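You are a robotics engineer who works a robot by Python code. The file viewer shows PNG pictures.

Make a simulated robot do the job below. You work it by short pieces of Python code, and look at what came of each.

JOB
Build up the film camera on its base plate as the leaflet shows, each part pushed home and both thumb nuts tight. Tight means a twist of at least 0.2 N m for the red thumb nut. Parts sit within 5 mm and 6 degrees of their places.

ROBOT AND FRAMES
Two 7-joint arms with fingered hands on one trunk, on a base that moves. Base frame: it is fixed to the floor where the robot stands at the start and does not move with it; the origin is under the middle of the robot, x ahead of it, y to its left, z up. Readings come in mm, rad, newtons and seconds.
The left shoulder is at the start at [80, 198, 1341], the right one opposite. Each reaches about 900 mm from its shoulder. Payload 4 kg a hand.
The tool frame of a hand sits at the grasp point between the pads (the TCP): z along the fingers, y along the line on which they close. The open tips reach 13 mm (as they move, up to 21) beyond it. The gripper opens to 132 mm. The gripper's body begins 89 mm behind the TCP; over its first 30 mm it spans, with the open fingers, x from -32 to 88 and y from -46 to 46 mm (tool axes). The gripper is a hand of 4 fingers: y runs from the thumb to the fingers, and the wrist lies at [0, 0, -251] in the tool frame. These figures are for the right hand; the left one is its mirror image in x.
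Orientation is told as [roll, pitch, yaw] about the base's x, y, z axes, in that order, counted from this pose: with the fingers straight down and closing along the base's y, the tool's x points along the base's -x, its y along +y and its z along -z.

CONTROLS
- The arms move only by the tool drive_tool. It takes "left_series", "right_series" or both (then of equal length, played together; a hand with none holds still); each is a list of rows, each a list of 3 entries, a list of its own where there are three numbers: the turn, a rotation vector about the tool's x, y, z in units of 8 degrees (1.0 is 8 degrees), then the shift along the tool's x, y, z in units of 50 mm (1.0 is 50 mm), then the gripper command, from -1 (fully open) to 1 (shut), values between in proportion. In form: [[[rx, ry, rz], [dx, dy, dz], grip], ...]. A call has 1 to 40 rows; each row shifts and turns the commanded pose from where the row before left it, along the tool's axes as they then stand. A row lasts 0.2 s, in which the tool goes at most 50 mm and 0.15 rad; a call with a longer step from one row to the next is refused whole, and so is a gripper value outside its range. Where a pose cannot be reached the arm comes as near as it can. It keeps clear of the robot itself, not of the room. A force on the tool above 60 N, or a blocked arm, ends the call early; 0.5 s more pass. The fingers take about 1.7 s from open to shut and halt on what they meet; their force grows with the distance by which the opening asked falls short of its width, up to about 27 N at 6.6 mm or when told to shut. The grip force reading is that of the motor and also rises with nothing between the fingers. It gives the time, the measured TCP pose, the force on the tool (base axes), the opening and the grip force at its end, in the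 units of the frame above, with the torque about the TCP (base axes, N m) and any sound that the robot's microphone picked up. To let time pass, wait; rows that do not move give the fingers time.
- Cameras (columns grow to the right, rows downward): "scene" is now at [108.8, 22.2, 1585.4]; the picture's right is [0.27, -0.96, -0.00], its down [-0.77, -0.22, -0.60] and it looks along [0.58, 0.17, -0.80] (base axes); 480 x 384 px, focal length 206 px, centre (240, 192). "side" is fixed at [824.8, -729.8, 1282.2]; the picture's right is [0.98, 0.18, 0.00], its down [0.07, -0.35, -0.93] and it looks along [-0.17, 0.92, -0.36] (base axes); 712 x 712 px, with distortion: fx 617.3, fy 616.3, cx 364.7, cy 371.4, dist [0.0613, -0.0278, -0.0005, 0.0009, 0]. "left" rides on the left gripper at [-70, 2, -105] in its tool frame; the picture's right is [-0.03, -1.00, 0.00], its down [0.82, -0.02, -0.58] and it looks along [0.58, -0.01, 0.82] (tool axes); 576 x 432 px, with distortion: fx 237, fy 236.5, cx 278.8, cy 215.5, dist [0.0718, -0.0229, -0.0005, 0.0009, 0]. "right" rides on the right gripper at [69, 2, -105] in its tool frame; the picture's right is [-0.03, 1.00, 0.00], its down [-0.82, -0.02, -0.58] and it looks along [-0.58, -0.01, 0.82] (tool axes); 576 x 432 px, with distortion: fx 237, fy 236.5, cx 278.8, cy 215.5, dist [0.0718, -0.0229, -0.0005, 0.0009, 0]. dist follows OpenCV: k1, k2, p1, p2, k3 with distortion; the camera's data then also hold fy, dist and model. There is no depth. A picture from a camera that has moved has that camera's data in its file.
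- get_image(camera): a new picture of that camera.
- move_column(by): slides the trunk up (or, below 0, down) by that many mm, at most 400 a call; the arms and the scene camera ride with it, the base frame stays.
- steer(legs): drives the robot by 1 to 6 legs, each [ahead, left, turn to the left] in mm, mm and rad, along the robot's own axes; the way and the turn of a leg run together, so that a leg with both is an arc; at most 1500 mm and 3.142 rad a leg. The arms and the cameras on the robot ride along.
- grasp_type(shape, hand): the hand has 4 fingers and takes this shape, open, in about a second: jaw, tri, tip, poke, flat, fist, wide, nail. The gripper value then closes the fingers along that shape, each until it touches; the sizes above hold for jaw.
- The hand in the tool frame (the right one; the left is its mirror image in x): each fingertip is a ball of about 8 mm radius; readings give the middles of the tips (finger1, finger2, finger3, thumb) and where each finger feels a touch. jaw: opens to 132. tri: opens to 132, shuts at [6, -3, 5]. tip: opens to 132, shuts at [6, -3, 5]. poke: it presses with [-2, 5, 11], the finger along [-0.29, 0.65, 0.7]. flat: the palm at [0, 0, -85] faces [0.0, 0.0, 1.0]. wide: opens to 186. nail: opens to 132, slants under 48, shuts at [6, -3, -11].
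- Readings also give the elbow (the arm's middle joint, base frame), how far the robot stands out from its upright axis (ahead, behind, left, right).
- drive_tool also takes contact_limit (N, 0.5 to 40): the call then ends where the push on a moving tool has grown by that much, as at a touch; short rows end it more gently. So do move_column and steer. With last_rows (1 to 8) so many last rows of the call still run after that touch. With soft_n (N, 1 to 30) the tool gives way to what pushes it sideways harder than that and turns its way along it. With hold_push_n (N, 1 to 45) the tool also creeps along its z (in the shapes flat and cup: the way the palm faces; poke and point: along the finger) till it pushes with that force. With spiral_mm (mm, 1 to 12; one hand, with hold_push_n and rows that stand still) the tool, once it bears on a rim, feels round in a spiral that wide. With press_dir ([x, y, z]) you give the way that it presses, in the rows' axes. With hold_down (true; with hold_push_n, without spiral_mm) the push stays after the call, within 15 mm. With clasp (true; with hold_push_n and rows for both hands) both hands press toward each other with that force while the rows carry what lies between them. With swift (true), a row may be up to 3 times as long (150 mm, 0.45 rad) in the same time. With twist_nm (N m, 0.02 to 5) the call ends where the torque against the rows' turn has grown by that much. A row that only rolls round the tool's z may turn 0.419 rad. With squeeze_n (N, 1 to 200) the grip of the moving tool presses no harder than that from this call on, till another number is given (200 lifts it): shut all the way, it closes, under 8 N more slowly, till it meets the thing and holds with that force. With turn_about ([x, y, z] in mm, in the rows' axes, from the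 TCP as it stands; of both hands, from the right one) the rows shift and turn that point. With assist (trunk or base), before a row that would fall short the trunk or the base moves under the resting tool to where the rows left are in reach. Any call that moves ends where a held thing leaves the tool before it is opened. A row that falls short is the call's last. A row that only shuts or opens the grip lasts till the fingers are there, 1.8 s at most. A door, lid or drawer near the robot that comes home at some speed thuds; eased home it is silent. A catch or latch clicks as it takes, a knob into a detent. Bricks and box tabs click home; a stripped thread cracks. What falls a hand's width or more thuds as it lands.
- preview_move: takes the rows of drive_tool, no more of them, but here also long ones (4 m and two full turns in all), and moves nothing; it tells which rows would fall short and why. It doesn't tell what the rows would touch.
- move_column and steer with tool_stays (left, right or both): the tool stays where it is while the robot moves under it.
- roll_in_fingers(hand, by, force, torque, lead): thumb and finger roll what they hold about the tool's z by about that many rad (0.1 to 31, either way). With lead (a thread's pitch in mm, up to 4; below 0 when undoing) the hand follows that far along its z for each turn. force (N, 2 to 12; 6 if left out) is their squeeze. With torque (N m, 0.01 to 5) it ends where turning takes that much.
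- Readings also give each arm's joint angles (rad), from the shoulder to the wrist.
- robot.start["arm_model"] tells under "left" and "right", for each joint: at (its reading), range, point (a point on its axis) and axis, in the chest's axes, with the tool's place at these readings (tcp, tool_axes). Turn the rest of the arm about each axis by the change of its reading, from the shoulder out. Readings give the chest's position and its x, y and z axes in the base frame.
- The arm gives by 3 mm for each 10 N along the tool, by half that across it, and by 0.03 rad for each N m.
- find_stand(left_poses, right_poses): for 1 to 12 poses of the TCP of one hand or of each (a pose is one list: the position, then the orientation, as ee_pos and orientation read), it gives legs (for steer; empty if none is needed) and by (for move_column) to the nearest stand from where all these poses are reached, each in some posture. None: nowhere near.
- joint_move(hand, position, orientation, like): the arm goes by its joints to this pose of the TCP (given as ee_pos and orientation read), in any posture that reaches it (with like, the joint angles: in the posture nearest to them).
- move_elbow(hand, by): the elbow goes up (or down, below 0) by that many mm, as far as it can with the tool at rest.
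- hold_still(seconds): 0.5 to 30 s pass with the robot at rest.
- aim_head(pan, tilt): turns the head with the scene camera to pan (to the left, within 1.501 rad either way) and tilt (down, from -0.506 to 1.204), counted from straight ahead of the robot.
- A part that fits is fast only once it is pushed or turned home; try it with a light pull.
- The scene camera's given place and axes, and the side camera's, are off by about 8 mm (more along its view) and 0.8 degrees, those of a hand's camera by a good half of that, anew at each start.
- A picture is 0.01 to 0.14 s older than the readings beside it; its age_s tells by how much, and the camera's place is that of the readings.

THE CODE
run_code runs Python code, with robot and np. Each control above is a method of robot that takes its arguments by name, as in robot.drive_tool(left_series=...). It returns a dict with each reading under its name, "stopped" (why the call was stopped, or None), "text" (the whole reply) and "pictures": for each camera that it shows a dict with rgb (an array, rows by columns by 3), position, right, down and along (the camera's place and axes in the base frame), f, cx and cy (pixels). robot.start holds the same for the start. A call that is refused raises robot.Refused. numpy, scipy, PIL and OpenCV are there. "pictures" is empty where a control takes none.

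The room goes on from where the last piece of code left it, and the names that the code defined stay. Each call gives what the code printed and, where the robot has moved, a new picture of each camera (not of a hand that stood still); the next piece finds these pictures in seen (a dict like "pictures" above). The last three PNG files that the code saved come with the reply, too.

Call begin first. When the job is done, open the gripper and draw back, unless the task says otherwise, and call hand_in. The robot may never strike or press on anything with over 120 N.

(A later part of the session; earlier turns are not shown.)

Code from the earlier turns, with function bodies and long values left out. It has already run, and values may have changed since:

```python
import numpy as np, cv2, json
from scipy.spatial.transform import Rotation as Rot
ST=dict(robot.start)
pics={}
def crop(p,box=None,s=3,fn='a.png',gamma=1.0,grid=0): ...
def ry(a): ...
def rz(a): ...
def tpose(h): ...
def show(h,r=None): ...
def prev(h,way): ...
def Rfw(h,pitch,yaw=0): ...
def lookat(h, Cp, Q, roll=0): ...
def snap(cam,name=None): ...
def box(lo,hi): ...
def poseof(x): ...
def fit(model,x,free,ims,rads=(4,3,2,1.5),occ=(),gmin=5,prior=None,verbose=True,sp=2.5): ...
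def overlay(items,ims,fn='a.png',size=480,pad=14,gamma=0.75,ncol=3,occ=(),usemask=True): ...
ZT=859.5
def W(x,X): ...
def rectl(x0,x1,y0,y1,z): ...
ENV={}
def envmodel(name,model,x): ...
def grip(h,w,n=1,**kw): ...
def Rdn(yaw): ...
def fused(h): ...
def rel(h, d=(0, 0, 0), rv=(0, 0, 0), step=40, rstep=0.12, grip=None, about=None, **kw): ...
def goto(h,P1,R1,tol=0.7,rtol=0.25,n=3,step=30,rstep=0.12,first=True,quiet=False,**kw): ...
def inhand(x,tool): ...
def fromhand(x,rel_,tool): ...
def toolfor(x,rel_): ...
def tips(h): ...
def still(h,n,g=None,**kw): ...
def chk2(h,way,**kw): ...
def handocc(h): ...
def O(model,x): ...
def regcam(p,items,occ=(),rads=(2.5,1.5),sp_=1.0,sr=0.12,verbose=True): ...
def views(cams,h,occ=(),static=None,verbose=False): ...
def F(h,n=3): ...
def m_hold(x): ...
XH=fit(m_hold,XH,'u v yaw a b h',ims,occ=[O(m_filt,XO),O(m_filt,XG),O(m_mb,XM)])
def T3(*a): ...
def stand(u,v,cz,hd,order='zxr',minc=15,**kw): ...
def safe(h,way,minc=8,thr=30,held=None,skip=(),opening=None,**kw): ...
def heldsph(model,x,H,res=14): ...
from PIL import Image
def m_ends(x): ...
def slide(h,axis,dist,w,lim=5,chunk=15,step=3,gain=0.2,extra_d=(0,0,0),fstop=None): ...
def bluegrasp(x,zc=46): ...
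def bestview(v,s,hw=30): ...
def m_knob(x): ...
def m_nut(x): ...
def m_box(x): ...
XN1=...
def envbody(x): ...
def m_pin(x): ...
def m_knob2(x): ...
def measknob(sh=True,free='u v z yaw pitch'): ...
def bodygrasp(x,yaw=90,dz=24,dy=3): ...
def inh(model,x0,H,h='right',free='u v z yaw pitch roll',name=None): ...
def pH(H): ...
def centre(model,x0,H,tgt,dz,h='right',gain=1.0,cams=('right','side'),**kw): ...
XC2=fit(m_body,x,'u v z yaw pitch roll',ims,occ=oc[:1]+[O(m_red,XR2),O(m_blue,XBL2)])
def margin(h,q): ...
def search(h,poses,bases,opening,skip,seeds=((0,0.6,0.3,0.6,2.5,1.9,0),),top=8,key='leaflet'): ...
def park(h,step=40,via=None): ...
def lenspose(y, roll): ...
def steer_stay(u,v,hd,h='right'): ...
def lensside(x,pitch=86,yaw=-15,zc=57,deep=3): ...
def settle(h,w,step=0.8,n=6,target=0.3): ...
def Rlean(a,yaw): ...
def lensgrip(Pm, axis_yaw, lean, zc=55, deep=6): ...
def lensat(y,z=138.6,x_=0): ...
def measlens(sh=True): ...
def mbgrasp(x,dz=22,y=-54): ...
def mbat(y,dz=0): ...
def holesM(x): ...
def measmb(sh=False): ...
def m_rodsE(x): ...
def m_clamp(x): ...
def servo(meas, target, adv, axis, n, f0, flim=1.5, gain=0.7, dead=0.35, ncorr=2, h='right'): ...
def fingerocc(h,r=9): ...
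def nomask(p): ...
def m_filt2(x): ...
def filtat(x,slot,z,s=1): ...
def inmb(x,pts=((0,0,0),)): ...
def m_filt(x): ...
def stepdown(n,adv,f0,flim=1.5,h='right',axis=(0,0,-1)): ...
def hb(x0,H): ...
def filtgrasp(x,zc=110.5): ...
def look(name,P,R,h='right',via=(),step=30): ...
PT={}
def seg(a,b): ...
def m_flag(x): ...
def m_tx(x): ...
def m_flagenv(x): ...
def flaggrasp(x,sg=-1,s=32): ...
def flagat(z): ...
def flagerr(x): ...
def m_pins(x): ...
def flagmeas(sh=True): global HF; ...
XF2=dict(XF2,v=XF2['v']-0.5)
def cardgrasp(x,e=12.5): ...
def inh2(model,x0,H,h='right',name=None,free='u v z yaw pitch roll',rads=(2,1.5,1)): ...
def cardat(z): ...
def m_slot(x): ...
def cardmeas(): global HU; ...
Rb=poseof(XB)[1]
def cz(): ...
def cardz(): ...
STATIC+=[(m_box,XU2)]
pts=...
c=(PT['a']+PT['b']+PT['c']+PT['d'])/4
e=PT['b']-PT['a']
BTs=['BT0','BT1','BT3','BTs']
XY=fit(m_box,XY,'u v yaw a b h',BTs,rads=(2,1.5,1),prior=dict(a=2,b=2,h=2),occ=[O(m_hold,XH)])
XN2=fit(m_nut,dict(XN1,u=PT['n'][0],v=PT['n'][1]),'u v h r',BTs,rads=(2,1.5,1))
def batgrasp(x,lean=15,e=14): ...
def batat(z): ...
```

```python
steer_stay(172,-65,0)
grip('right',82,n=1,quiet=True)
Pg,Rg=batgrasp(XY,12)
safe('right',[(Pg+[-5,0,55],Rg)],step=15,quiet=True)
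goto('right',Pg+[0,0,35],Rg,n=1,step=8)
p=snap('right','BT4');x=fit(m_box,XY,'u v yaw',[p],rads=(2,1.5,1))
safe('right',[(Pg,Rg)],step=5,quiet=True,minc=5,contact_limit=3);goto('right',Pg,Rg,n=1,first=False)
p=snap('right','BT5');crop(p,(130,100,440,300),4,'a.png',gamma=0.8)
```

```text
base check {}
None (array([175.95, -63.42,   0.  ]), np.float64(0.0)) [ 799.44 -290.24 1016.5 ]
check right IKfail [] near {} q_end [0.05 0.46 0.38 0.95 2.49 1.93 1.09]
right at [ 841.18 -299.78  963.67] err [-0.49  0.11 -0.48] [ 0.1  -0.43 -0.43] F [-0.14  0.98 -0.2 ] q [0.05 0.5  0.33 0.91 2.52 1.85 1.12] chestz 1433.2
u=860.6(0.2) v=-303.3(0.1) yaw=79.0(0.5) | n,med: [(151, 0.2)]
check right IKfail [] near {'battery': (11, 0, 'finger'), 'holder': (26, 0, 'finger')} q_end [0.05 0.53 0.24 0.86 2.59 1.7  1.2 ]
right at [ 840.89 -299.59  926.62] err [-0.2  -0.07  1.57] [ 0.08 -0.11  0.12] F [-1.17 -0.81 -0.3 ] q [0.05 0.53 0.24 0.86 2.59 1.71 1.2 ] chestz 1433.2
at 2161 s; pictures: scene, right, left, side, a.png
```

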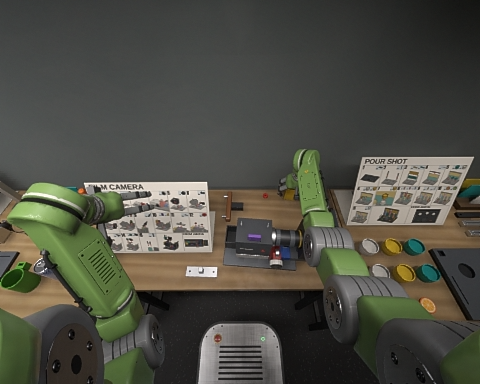

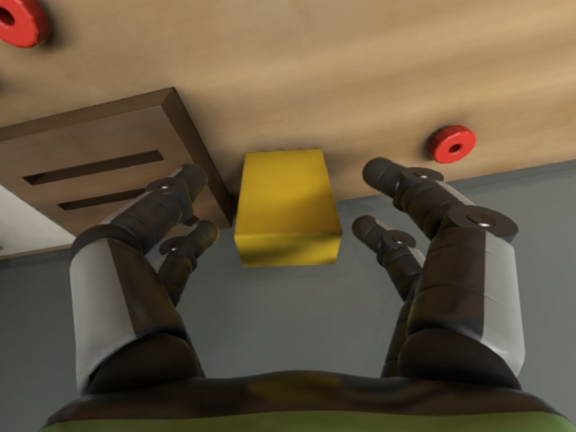

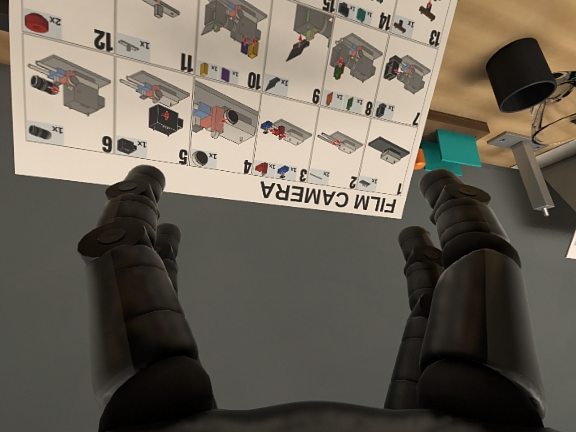

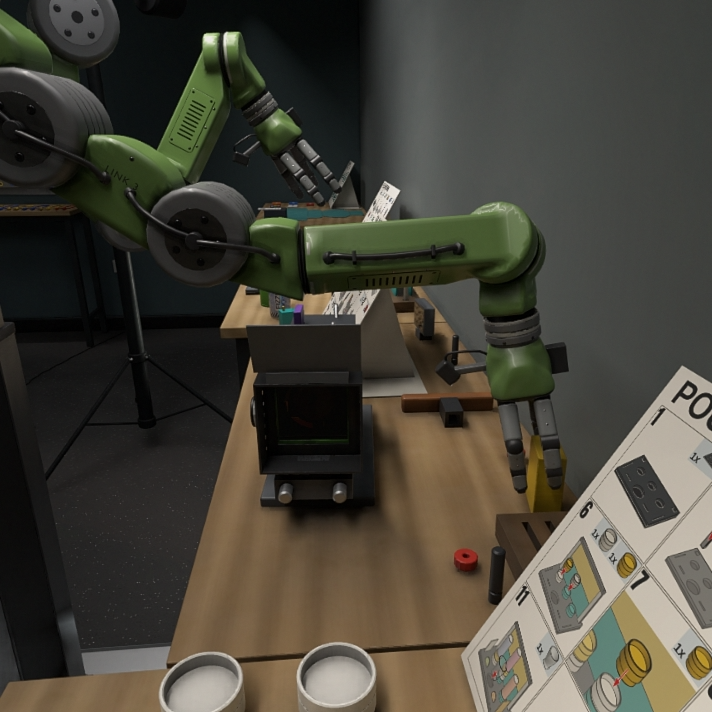

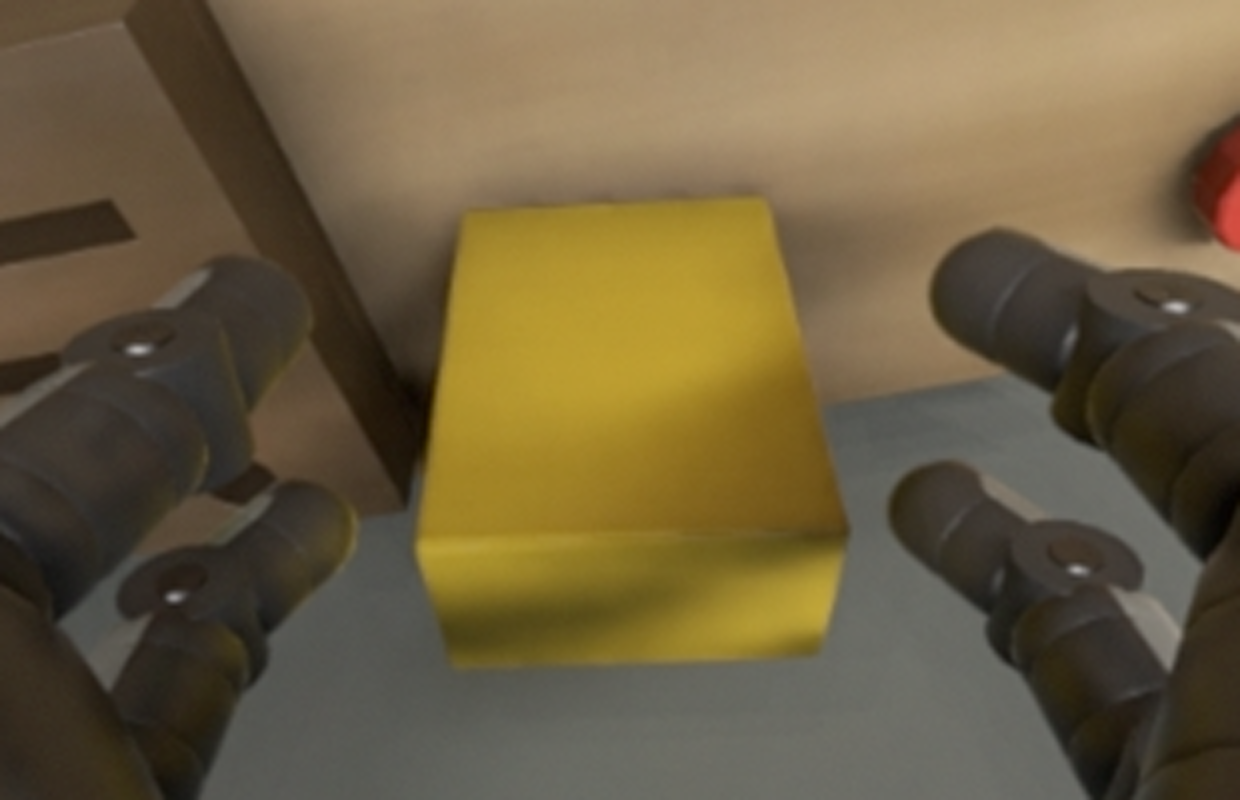

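```python
rel('right',[1.0,-0.3,1.0],quiet=True)
grip('right',63,n=2,quiet=True);tips('right')
grip('right',None,n=1,squeeze_n=6,quiet=True);tips('right')
r=grip('right',None,n=2,squeeze_n=18);tips('right')
HY=inhand(x,fused('right'))
rel('right',[0,0,12],step=3,quiet=True);still('right',6,quiet=True);tips('right');print(F('right'))
H1=inh2(m_box,XY,HY,name='BT6');print(HY[0],H1[0],np.degrees(Rot.from_matrix(H1[1]@HY[1].T).as_rotvec()))
overlay([(m_box,fromhand(XY,H1,pics['BT6']['tool']))],['BT6'],'a.png',size=600,pad=30)
```

```text
tips [[17.7, 39.6, 5.6], [-18.2, 39.4, 6.3], [-17.3, -40.3, 5.9], [17.5, -39.3, 5.6]] touch None
tips [[17.9, 5.7, 4.0], [-18.3, 36.1, 5.3], [-17.4, -33.8, 4.5], [18.2, -5.3, 2.7]] touch [None, [-17.8, 29.7, 5.2], [-18.0, -28.2, 4.7], None]
right T-pos [ 841.79 -301.08  928.6 ] ori [  0.   -11.86 -11.69] F [ 0.3 -0.4 -1.1] M [ 0.01  0.01 -0.03] open 17.3 gf 18.2 q [0.05 0.53 0.24 0.86 2.59 1.71 1.2 ] 
tips [[17.9, 5.7, 4.0], [-18.0, 34.8, 6.0], [-18.2, -33.2, 5.1], [17.4, -4.1, 4.4]] touch [None, [-18.2, 30.0, 5.3], [-17.8, -27.9, 4.5], None]
tips [[17.9, 5.7, 4.0], [-18.0, 34.8, 6.0], [-18.2, -33.2, 5.1], [17.4, -4.1, 4.4]] touch [None, [-18.0, 30.7, 4.6], [-18.2, -27.6, 5.1], None]
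[-0.01 -0.12 -2.27]
[-3.8   1.81 70.71] [-4.82  0.9  70.98] [ 0.07 -0.93  0.25]
at 2174 s; pictures: scene, right, side, a.png
```

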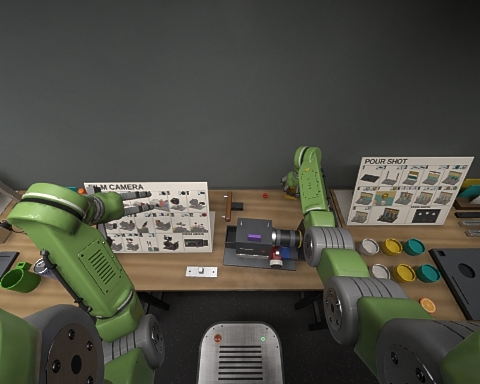

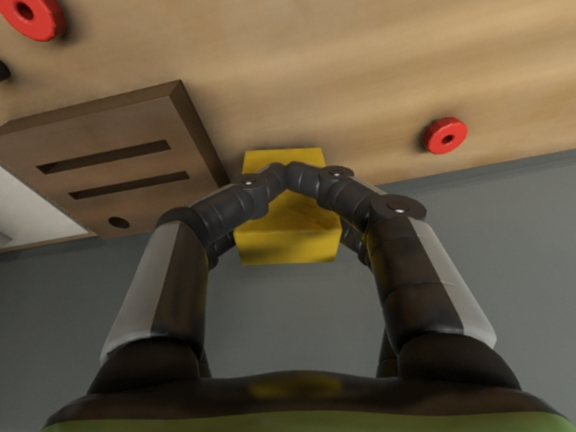

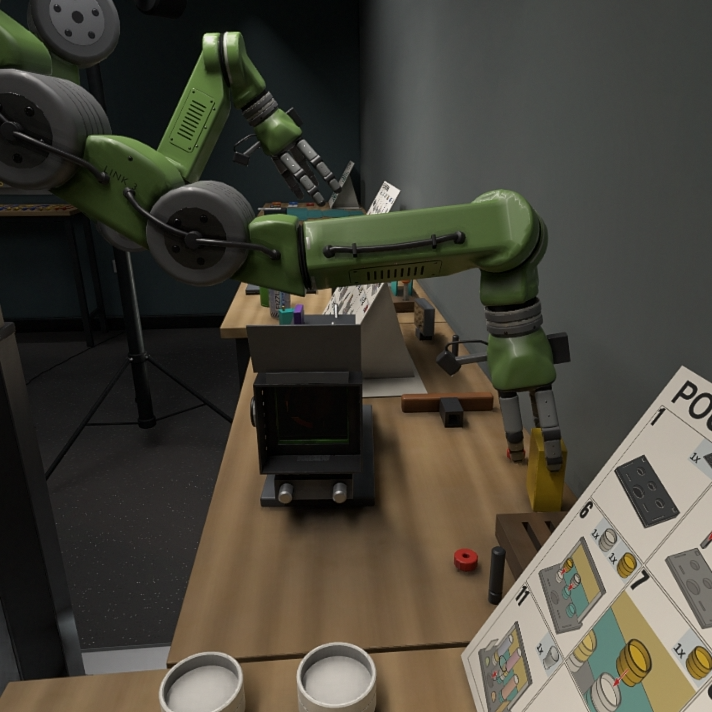

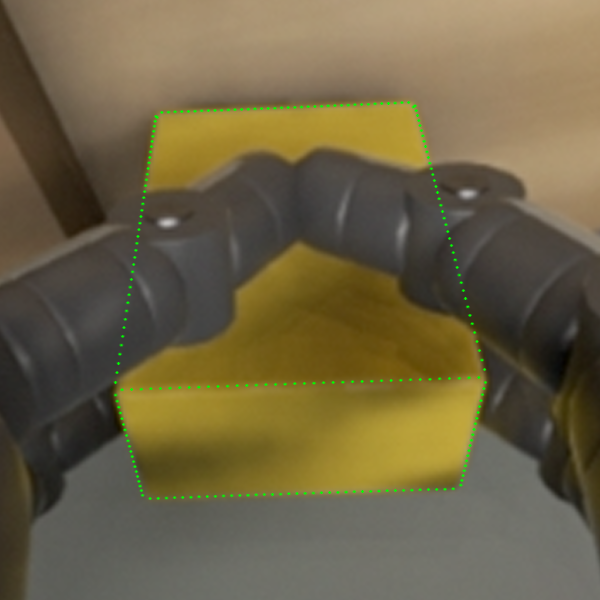

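```python
HY=H1;ENV.pop('battery');hs=heldsph(m_box,XY,HY)
P,R=tpose('right')
safe('right',[(P+[-10,0,60],R),([800,-200,1100],R),([785,-60,1145],R)],held=hs,step=15,quiet=True);tips('right')
stand(-20,-63,1430,0,'x',held={'right':hs});tips('right')
steer_stay(-55,190,0)
Pa,Ra=toolfor(batat(45),HY);print(Pa)
P,R=tpose('right')
way=[([595,-35,1145],rz(-45)@R),(Pa+[0,5,25],Ra),(Pa+[0,3,0],Ra)]
safe('right',way,held=hs,step=12,rstep=0.08,quiet=True);show('right')
```

```text
check right IKfail [] near {'table': (23, 0, 'held'), 'holder': (22, 0, 'held')} q_end [-0.42  0.48  0.74  0.92  1.96  2.58  1.08]
tips [[17.9, 5.7, 4.0], [-18.0, 34.8, 6.0], [-18.2, -33.2, 5.1], [17.4, -4.1, 4.4]] touch [None, [-18.1, 30.6, 4.7], [-17.3, -27.9, 5.0], None]
base check {('right', 'body'): 18, ('right', 'card'): 16}
stand (array([-18.8, -61.5,   0. ]), np.float64(0.2291831180523263)) 1433.3
tips [[17.9, 5.7, 4.0], [-18.0, 34.8, 6.0], [-18.2, -33.2, 5.1], [17.4, -4.1, 4.4]] touch [None, [-17.3, 30.4, 4.7], [-18.7, -27.8, 5.3], None]
base check {}
None (array([-55.22, 191.3 ,   0.  ]), np.float64(0.11459155902616475)) [ 588.8   -56.14 1145.3 ]
[ 608.07  -13.81 1116.26]
check right IKfail [] near {'body': (12, 2, 'held'), 'card': (19, 0, 'held')} q_end [-0.07  0.85  0.24  0.89  1.81  2.67  2.1 ]
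right T-pos [ 608.68  -11.27 1118.5 ] ori [  0.11 -10.89 -94.94] F [-0.    0.73 -1.8 ] M [ 0.06  0.02 -0.01] open 17.3 gf 17.9 q [-0.07  0.81  0.35  0.81  1.85  2.63  2.13]
at 2197 s; pictures: scene, right, left, side
```

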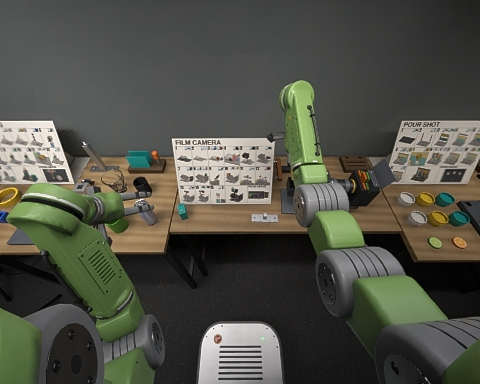

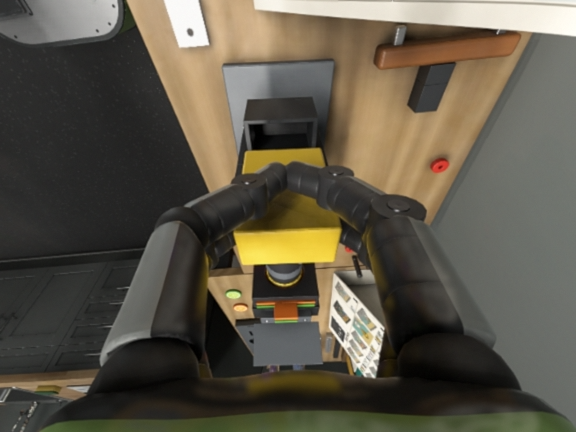

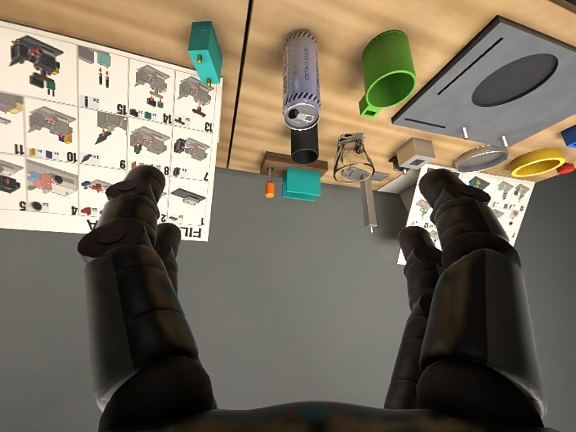

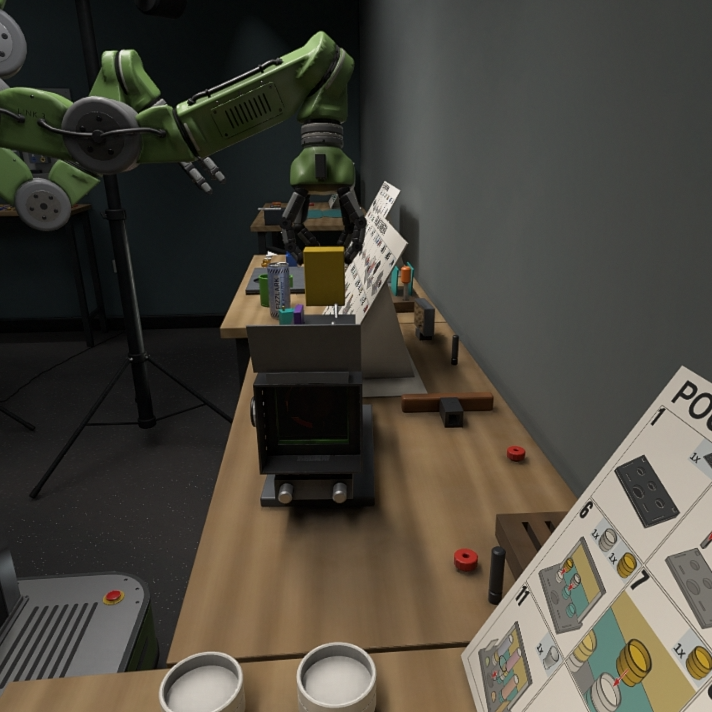

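```python
def m_pocket(x):
    l=x['l']/2;return [box([-x['bw'],l,x['b0']],[x['bw'],l+x['bl'],x['b1']])]+rectl(-x['iw'],x['iw'],l+x['i0'],l+x['i1'],x['b1'])
def batmeas(cams=('right','side')):
    global HY
    xg=fromhand(XY,HY,fused('right'))
    ims,oc=views(list(cams),'right',occ=[O(m_box,xg)]);nomask(ims[0])
    x=fit(m_box,xg,'u v z yaw pitch roll',ims,occ=oc[:1]+[O(*it) for it in STATIC]+[O(m_flagenv,XF2)],rads=(2,1.5,1),prior=dict(u=2,v=2,z=2,yaw=1,pitch=2,roll=3))
    HY=inhand(x,ims[0]['tool']);Pm,Rm_=poseof(batat(0))
    print('bat in pocket',Rm_.T@(W(x,[0,0,0])-Pm),'yaw',x['yaw']-XC2['yaw'],'pitch',x['pitch'],'roll',x['roll'])
    overlay([(m_box,x),(m_pocket,XC2)],ims,size=640 if len(ims)<3 else 520,pad=10,occ=oc[:1]+[O(m_box,x)]);return x,ims
x,ims=batmeas()
for Cp in ([370,30,1010],[380,60,1000],[360,0,980]):
    Pl,Rl=lookat('left',Cp,[600,-30,1010],0);print(Cp,Pl)
    chk2('left',[([400,300,1100],Rfw('left',55,-10)),(Pl,Rl)])
```

```text
u=608.3(0.2) v=-29.7(0.3) z=1049.9(0.2) yaw=-3.7(0.4) pitch=0.4(0.2) roll=-0.5(0.2) | n,med: [(108, 0.32), (173, 0.27)]
bat in pocket [ 0.95  2.24 47.38] yaw 0.8260040581741497 pitch 0.36420899870627604 roll -0.4653376633755052
[370, 30, 1010] [ 490.87   -0.92 1007.68]
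check left IKfail [] near {} q_end [-0.88  0.25 -0.02  1.58  2.26  1.19  1.99]
[380, 60, 1000] [ 495.65   13.23 1002.9 ]
check left IKfail [] near {} q_end [-0.79  0.17 -0.03  1.65  2.52  0.99  1.84]
[360, 0, 980] [483.22 -14.72 993.08]
check left IKfail [] near {} q_end [-1.    0.34 -0.09  1.42  1.91  1.18  2.36]
at 2200 s; pictures: a.png
```

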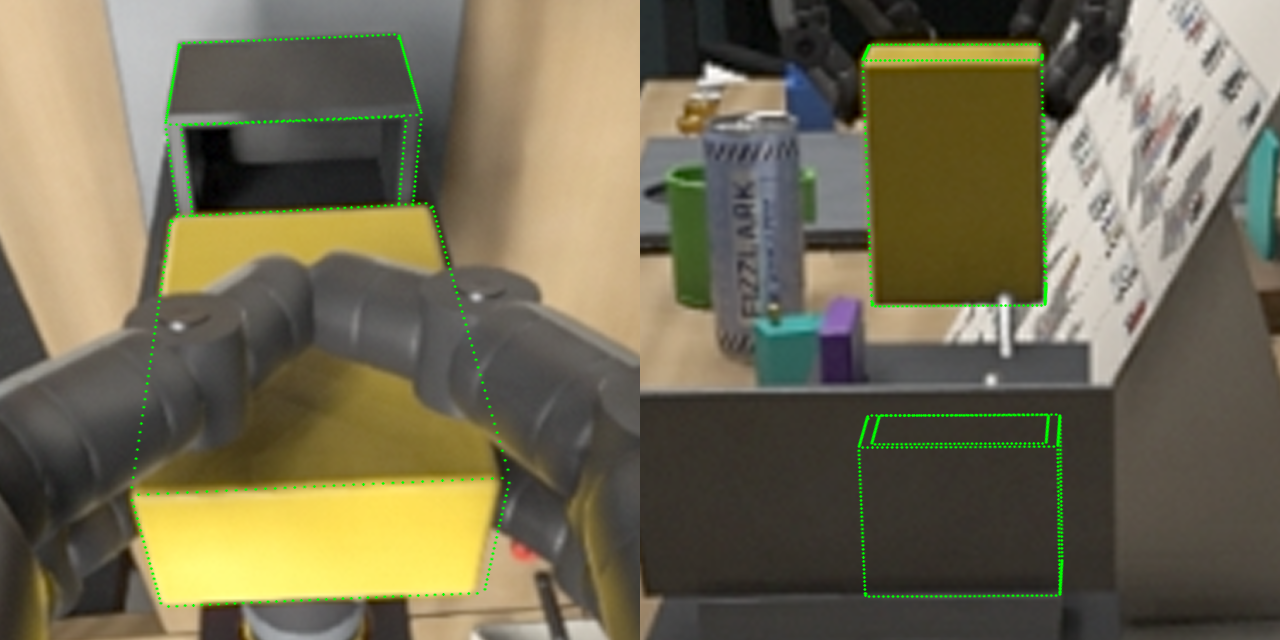

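```python
Pl,Rl=lookat('left',[375,10,1050],[600,-30,1010],0)
way=[([400,300,1100],Rfw('left',55,-10)),(Pl,Rl)]
prev('left',way);safe('left',way,step=30,quiet=True);still('left',2,quiet=True)
x,ims=batmeas(('right','side','left'))
crop(ims[2],(220,130,340,340),5,'b.png',gamma=0.6,grid=10);crop(ims[0],(225,85,340,165),9,'c.png',gamma=0.6,grid=10)
```

```text
left hand would fall short: row 7 (row 7: the arm would meet the other arm; short by 86.0 mm and 0.035 rad; the last pose is in reach with the trunk moved by -400.0 mm; with assist the robot looks for a place from which the rows are in reach)
left fingertips at the last pose, as now bent (base frame): [[476.0, 50.0, 1015.0], [501.0, 53.0, 1040.0], [487.0, 201.0, 1036.0], [462.0, 197.0, 1011.0]]
check left IKfail [] near {'hand_right': (-22, 1, 'wrist')} q_end [-0.89  0.39  0.04  1.48  2.22  1.52  1.83]
Traceback (most recent call last):
  File "code281", line 3, in <module>
    prev('left',way);safe('left',way,step=30,quiet=True);still('left',2,quiet=True)
                     ~~~~^^^^^^^^^^^^^^^^^^^^^^^^^^^^^^^
  File "code85", line 36, in safe
    if f or min([v[0] for v in w.values()]+[99])<minc: raise Stop('check')
                                                       ^^^^^^^^^^^^^^^^^^^
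Stop: check
at 2202 s; pictures: scene, side
```

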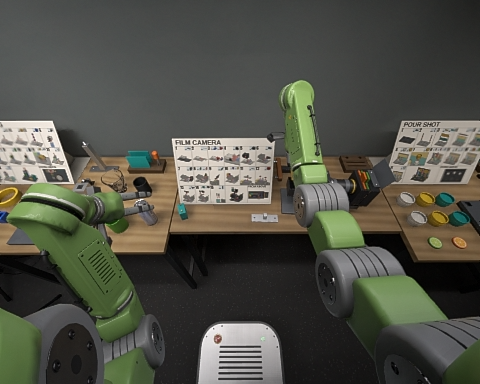

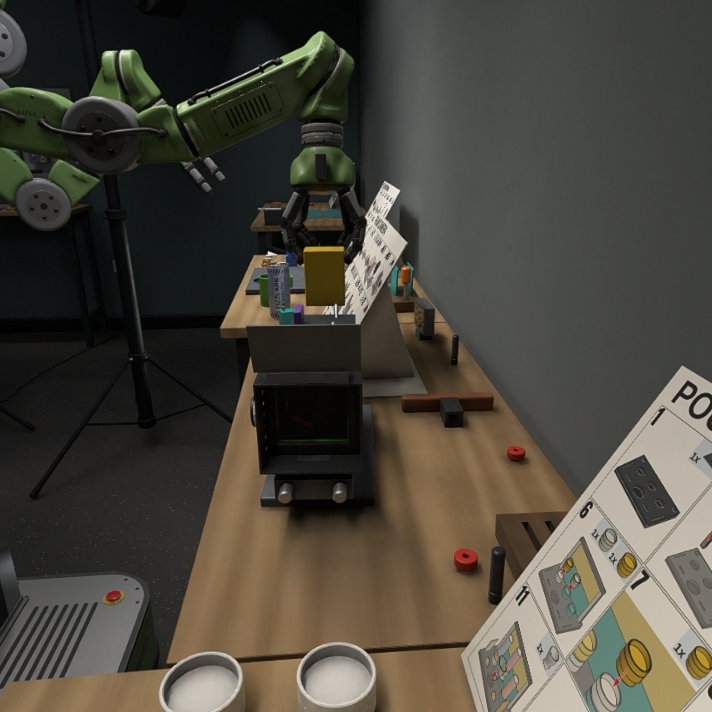

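```python
Pl,Rl=lookat('left',[430,190,1080],[600,-30,1010],0)
way=[([420,330,1120],Rfw('left',45,-20)),(Pl,Rl)]
r=prev('left',way)
if 'every row' in r['text']:
    safe('left',way,step=30,quiet=True,minc=25);still('left',2,quiet=True)
    x,ims=batmeas(('right','side','left'))
    crop(ims[2],(230,150,330,290),7,'b.png',gamma=0.6,grid=10)
crop(ims[0],(225,85,340,165),9,'c.png',gamma=0.6,grid=10)
```

```text
left hand would fall short: row 5, 6 (row 5: joint 5 at its end (1 is at the shoulder); short by 18.0 mm and 0.035 rad; another posture of the arm reaches the last pose; with assist the robot looks for a place from which the rows are in reach)
left fingertips at the last pose, as now bent (base frame): [[406.0, 172.0, 1050.0], [431.0, 161.0, 1073.0], [512.0, 281.0, 1043.0], [487.0, 292.0, 1020.0]]
at 2205 s; pictures: scene, side, c.png
```

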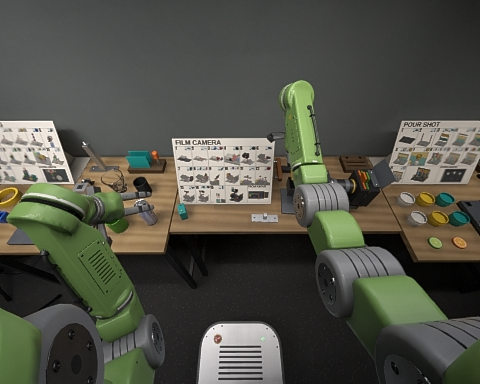

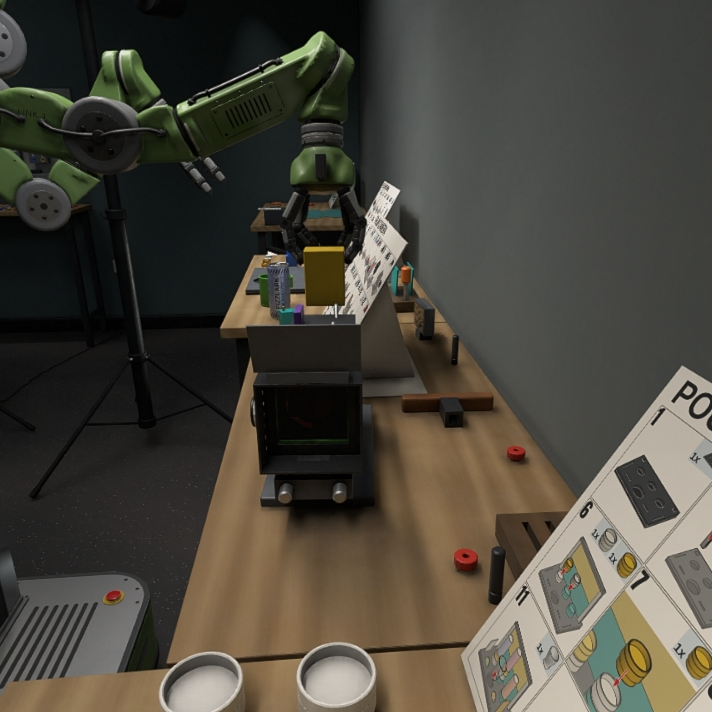

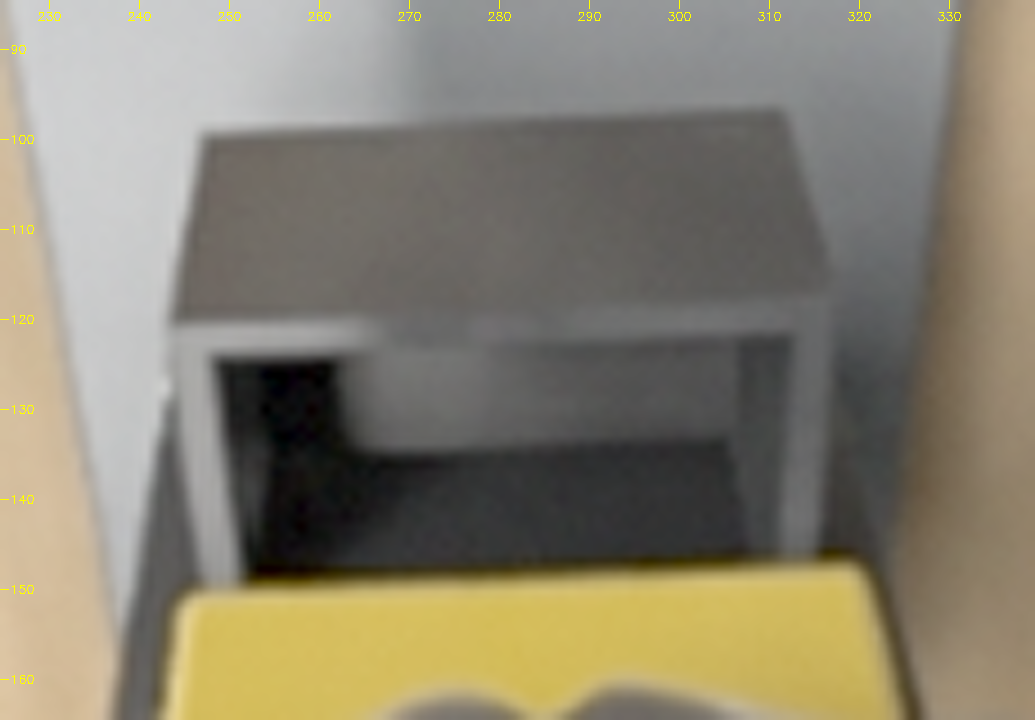

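```python
XC2.update(i0=0.05,i1=32.1)
xs=fit(m_pocket,XC2,'i1 iw bl',[ims[0]],occ=[O(m_box,x)],rads=(1.5,1),prior=dict(i1=1,iw=1,bl=1))
Pm,Rm_=poseof(batat(0));e=Rm_.T@(W(x,[0,0,0])-Pm);print(e)
rel('right',Rb@[-e[0],-e[1]+1.8,-25],rv=Rb@[0.5,-0.4,-0.8],about=W(x,[0,0,0]),step=4,quiet=True,contact_limit=2.5);still('right',2,quiet=True)
x,ims=batmeas();print(F('right'))
```

```text
i1=32.1(2.0) iw=29.0(0.3) bl=36.2(0.2) | n,med: [(120, 0.26)]
[ 0.95  5.87 47.39]
u=606.3(0.3) v=-34.0(0.3) z=1023.8(0.2) yaw=-4.4(0.5) pitch=-0.1(0.2) roll=0.3(0.2) | n,med: [(119, 0.29), (136, 0.51)]
bat in pocket [-0.71  1.44 21.37] yaw 0.08328903928893361 pitch -0.13227167578497406 roll 0.2612989779388935
[-0.59  0.14 -2.3 ]
at 2214 s; pictures: scene, right, side, a.png
```

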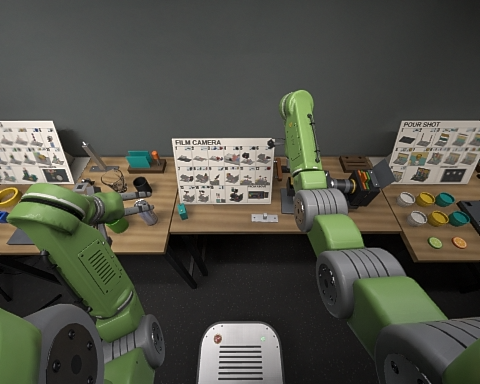

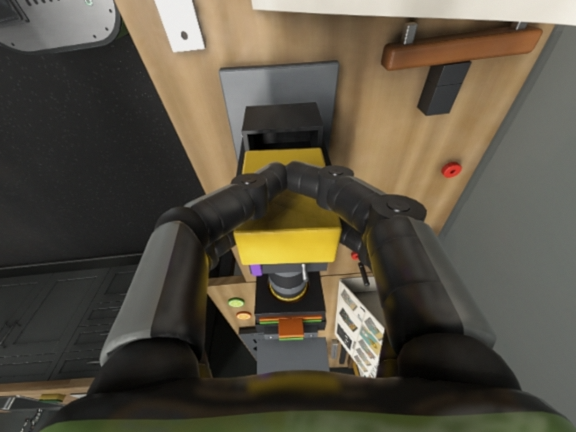

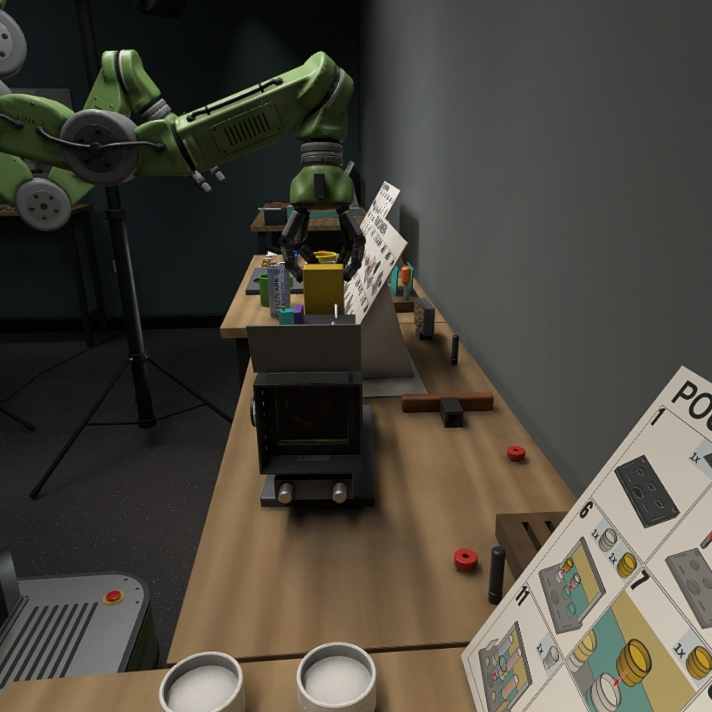

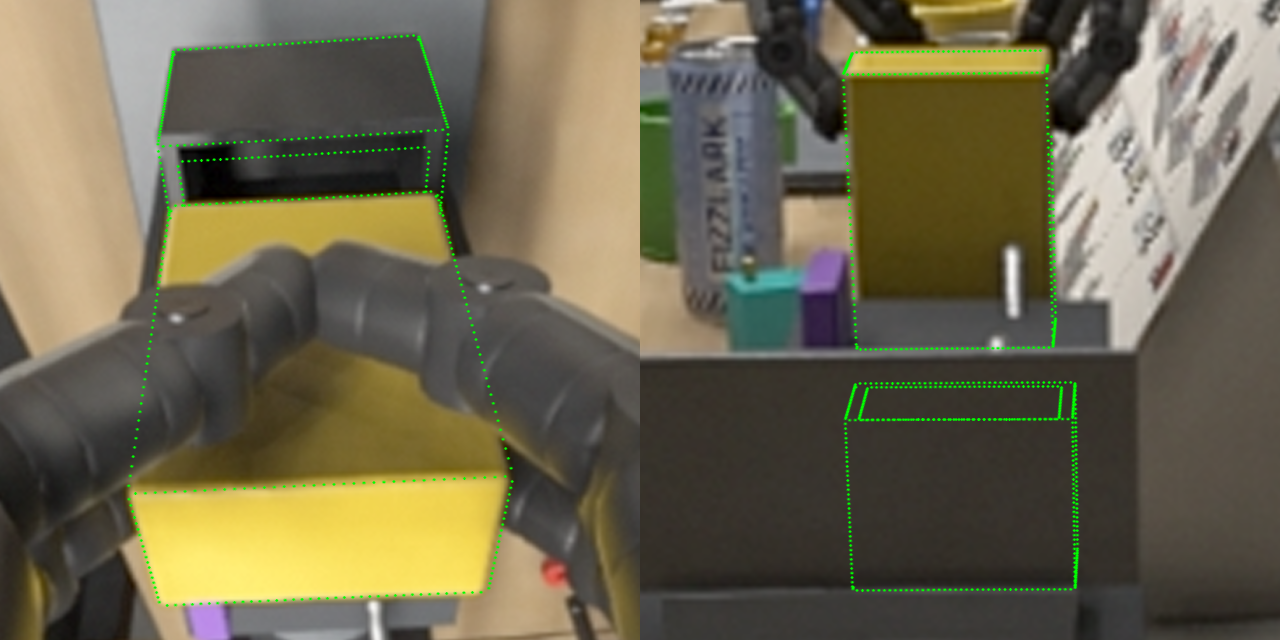

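```python
XC2.update(i0=3.7,i1=35.9,bl=39.9)
xs=fit(m_pocket,dict(XC2,b0=8),'i1 iw bl b0',[ims[0]],occ=[O(m_box,x)],rads=(2,1.5,1),prior=dict(i1=1,iw=1,bl=1,b0=5));XC2['b0']=xs['b0']
envbody('body',XC2) if 0 else None
Pm,Rm_=poseof(batat(0));e=Rm_.T@(W(x,[0,0,0])-Pm);print(e)
rel('right',Rb@[-e[0],-e[1],-16],rv=Rb@[-0.2,0.1,0],about=W(x,[0,0,0]),step=4,quiet=True,contact_limit=2.5);still('right',2,quiet=True)
x,ims=batmeas();print(F('right'));crop(ims[0],(225,100,340,180),9,'c.png',gamma=0.6,grid=10)
```

```text
i1=35.8(0.2) iw=28.9(0.4) bl=37.8(0.6) b0=8.1(10.0) | n,med: [(86, 0.4)]
[-0.71 -2.29 21.35]
u=608.0(0.3) v=-30.8(0.3) z=1007.7(0.2) yaw=-4.5(0.5) pitch=-0.2(0.3) roll=0.1(0.2) | n,med: [(121, 0.26), (114, 0.3)]
bat in pocket [0.7  0.99 5.23] yaw -0.031002728849312433 pitch -0.18819899748658517 roll 0.08414119557685036
[ 0.01 -0.   -2.19]
at 2223 s; pictures: scene, right, side, a.png, c.png
```

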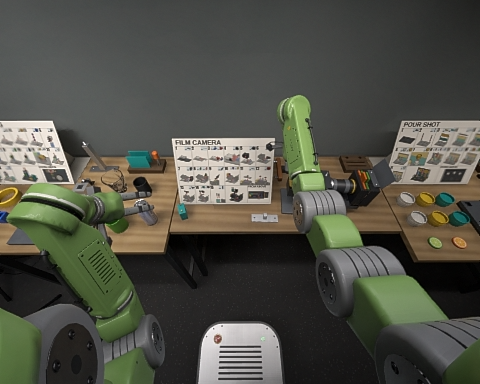

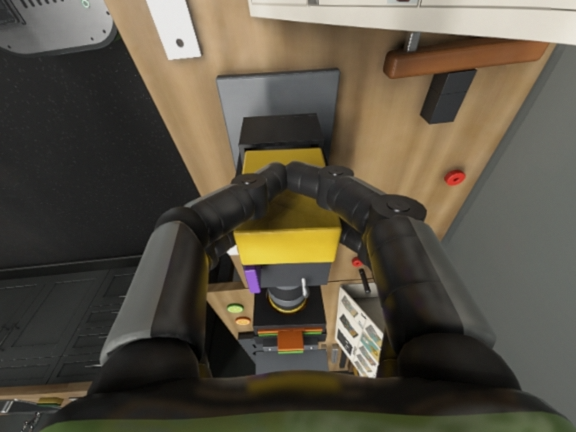

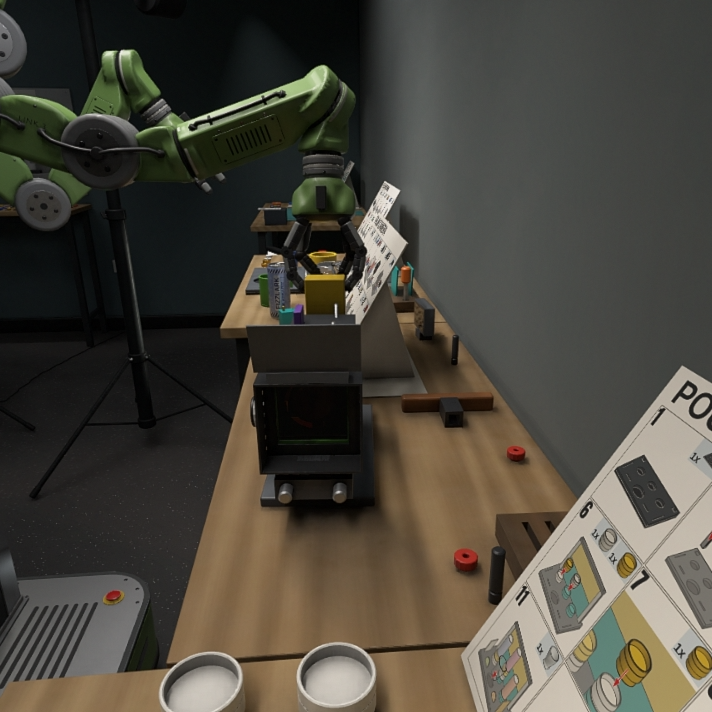

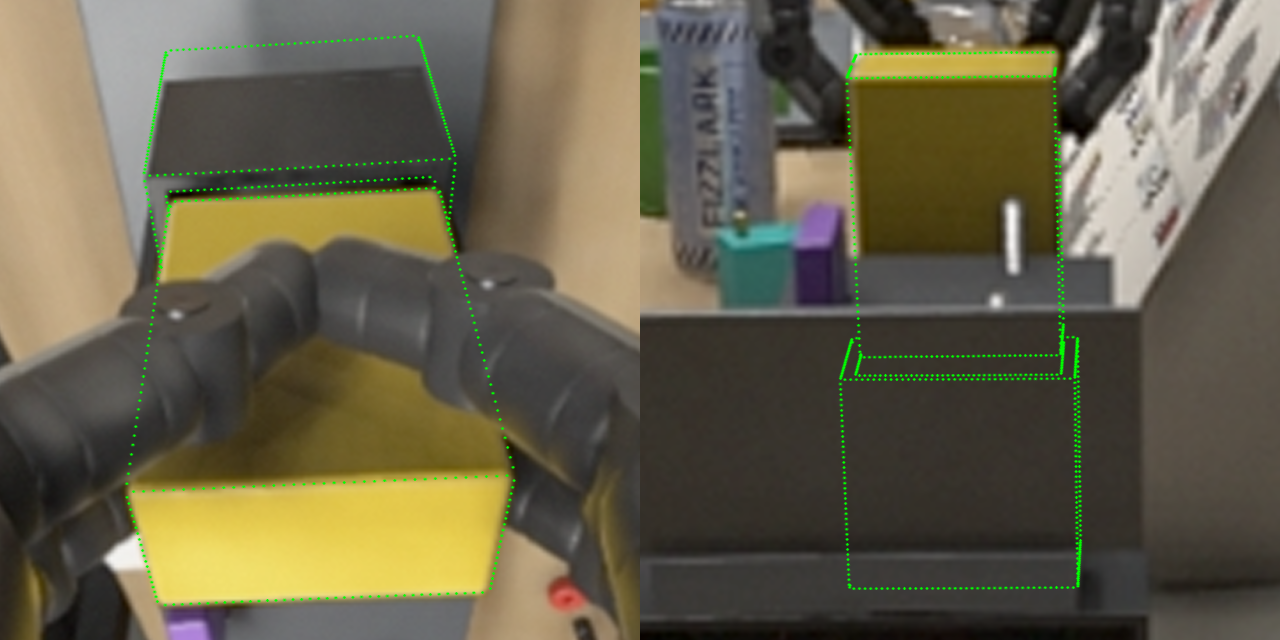

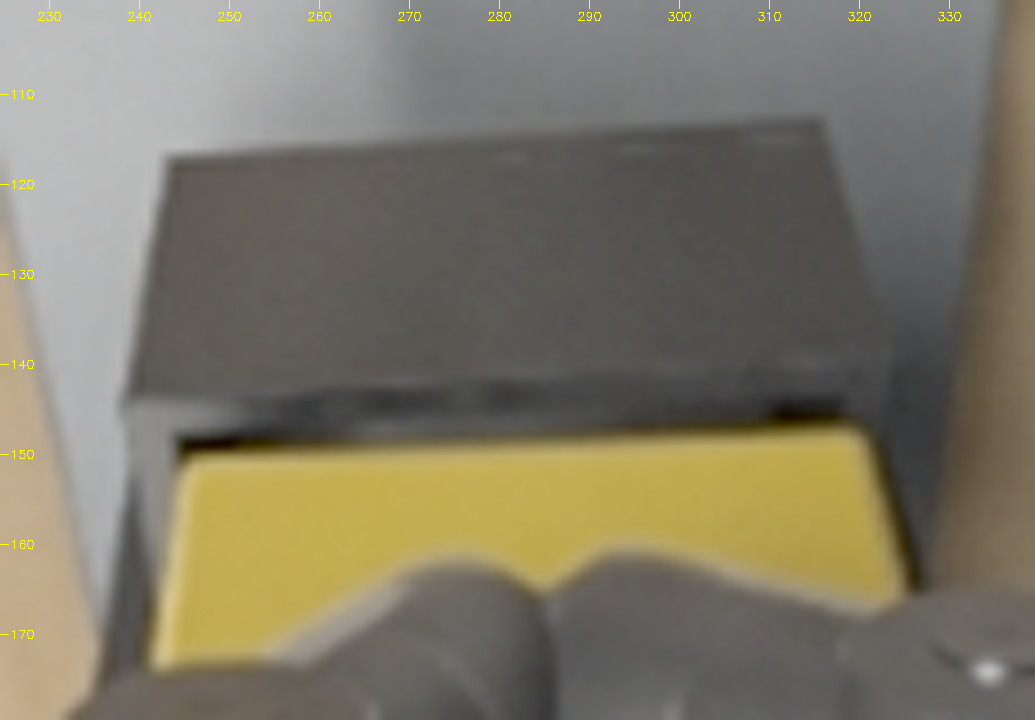

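```python
XC2['b0']=fit(m_pocket,dict(XC2,b0=24),'b0',[ims[0]],occ=[O(m_box,x)],rads=(3,2,1),prior=dict(b0=5))['b0']
ST.pop('heard',None)
def bz():
    Pm,Rm_=poseof(batat(0));return (Rm_.T@(W(hb(XY,HY),[0,0,0])-Pm)).round(1)
rel('right',Rb@[-1.0,-0.9,-2],step=1.5,quiet=True);f0=F('right');print(bz(),f0)
ok=stepdown(7,1.5,f0,1.3);print(bz())
p=snap('right');crop(p,(225,100,340,180),9,'c.png',gamma=0.6,grid=10)
```

```text
b0=26.3(0.5) | n,med: [(94, 0.49)]
[-0.7 -0.7  3.5] [ 0.54  0.03 -2.65]
  adv 1.2 F [-0.53  0.25  0.27] 
  adv 3.5 F [-0.52  0.14  0.07] 
  adv 4.9 F [-0.66  0.08 -0.21] 
  adv 4.9 F [-0.54 -0.02  0.4 ] 
  adv 7.7 F [-0.58  0.15  0.32] 
  adv 8.6 F [-0.8  -0.12  0.73] 
  adv 9.3 F [ 1.13 -0.32  2.68] 
[-1.3 -1.6 -5.5]
at 2242 s; pictures: scene, right, side, c.png
```

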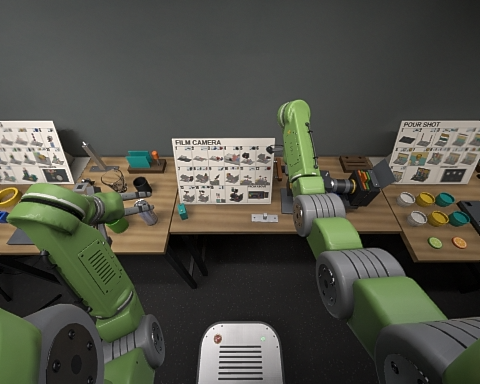

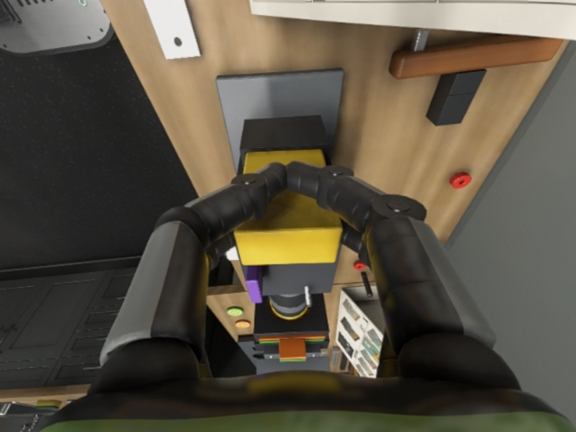

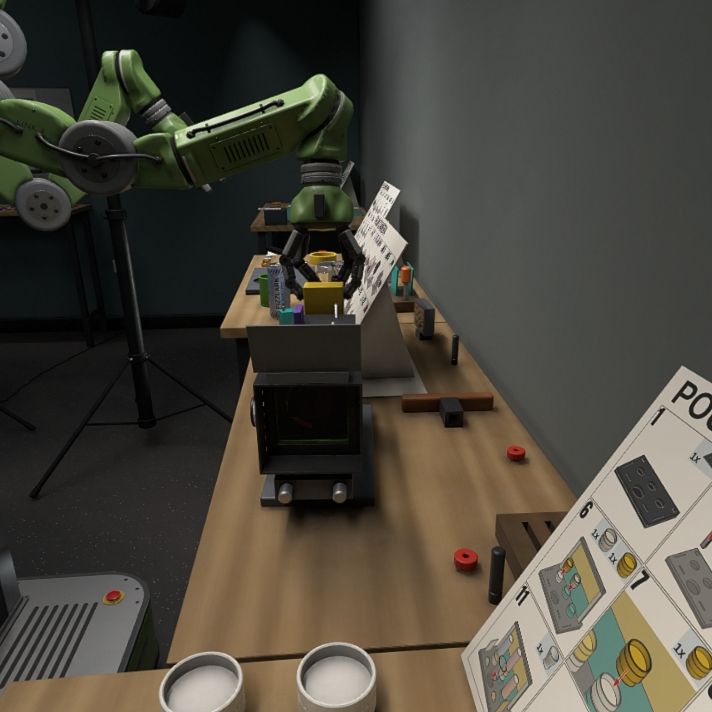

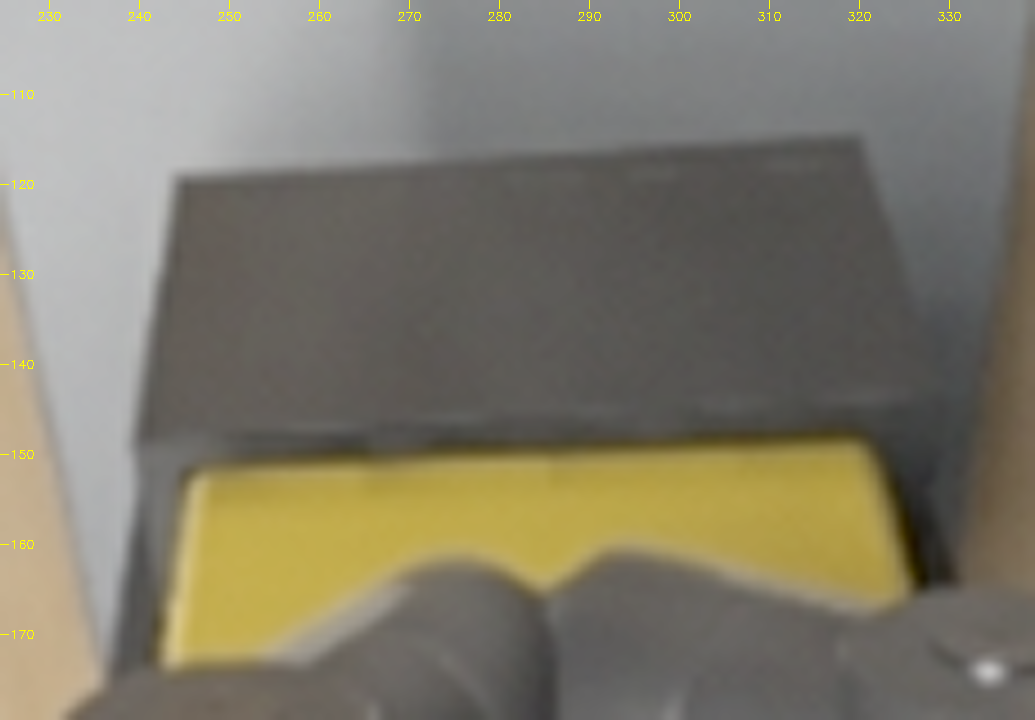

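```python
f0=np.array([0,0.1,-2.3])
rel('right',Rb@[1.3,0.5,0.3],quiet=True);print(F('right')-f0,bz())
ok=stepdown(5,1.5,f0,2);print(bz())
if ok: ok=slide('right',[0,0,-1],24,2.3,lim=3,chunk=8,step=2);print(bz())
p=snap('right');crop(p,(215,110,350,200),8,'c.png',gamma=0.6,grid=10)
```

```text
[ 0.59  0.21 -0.3 ] [-0.5 -1.2 -6.3]
  adv 1.7 F [ 0.48 -0.31  0.13] 
  adv 3.0 F [ 0.02  0.1  -0.2 ] 
  adv 3.8 F [ 0.02 -0.17 -0.08] 
  adv 5.2 F [-0.45 -0.38 -0.21] 
  adv 6.9 F [-0.23  0.07 -0.04] 
[  0.7  -2.3 -13.3]
  adv 8.1 ax -0.3 lat [ 0.06 -0.1   0.  ] M [ 0.03  0.   -0.01] op 17.3 
  adv 16.2 ax -0.4 lat [0.17 0.02 0.  ] M [ 0.05 -0.05  0.  ] op 17.3 
  adv 24.2 ax 0.3 lat [-0.22 -0.71  0.  ] M [ 0.02 -0.01  0.06] op 17.3 
[ -0.2  -1.2 -37.1]
at 2265 s; pictures: scene, right, side, c.png
```

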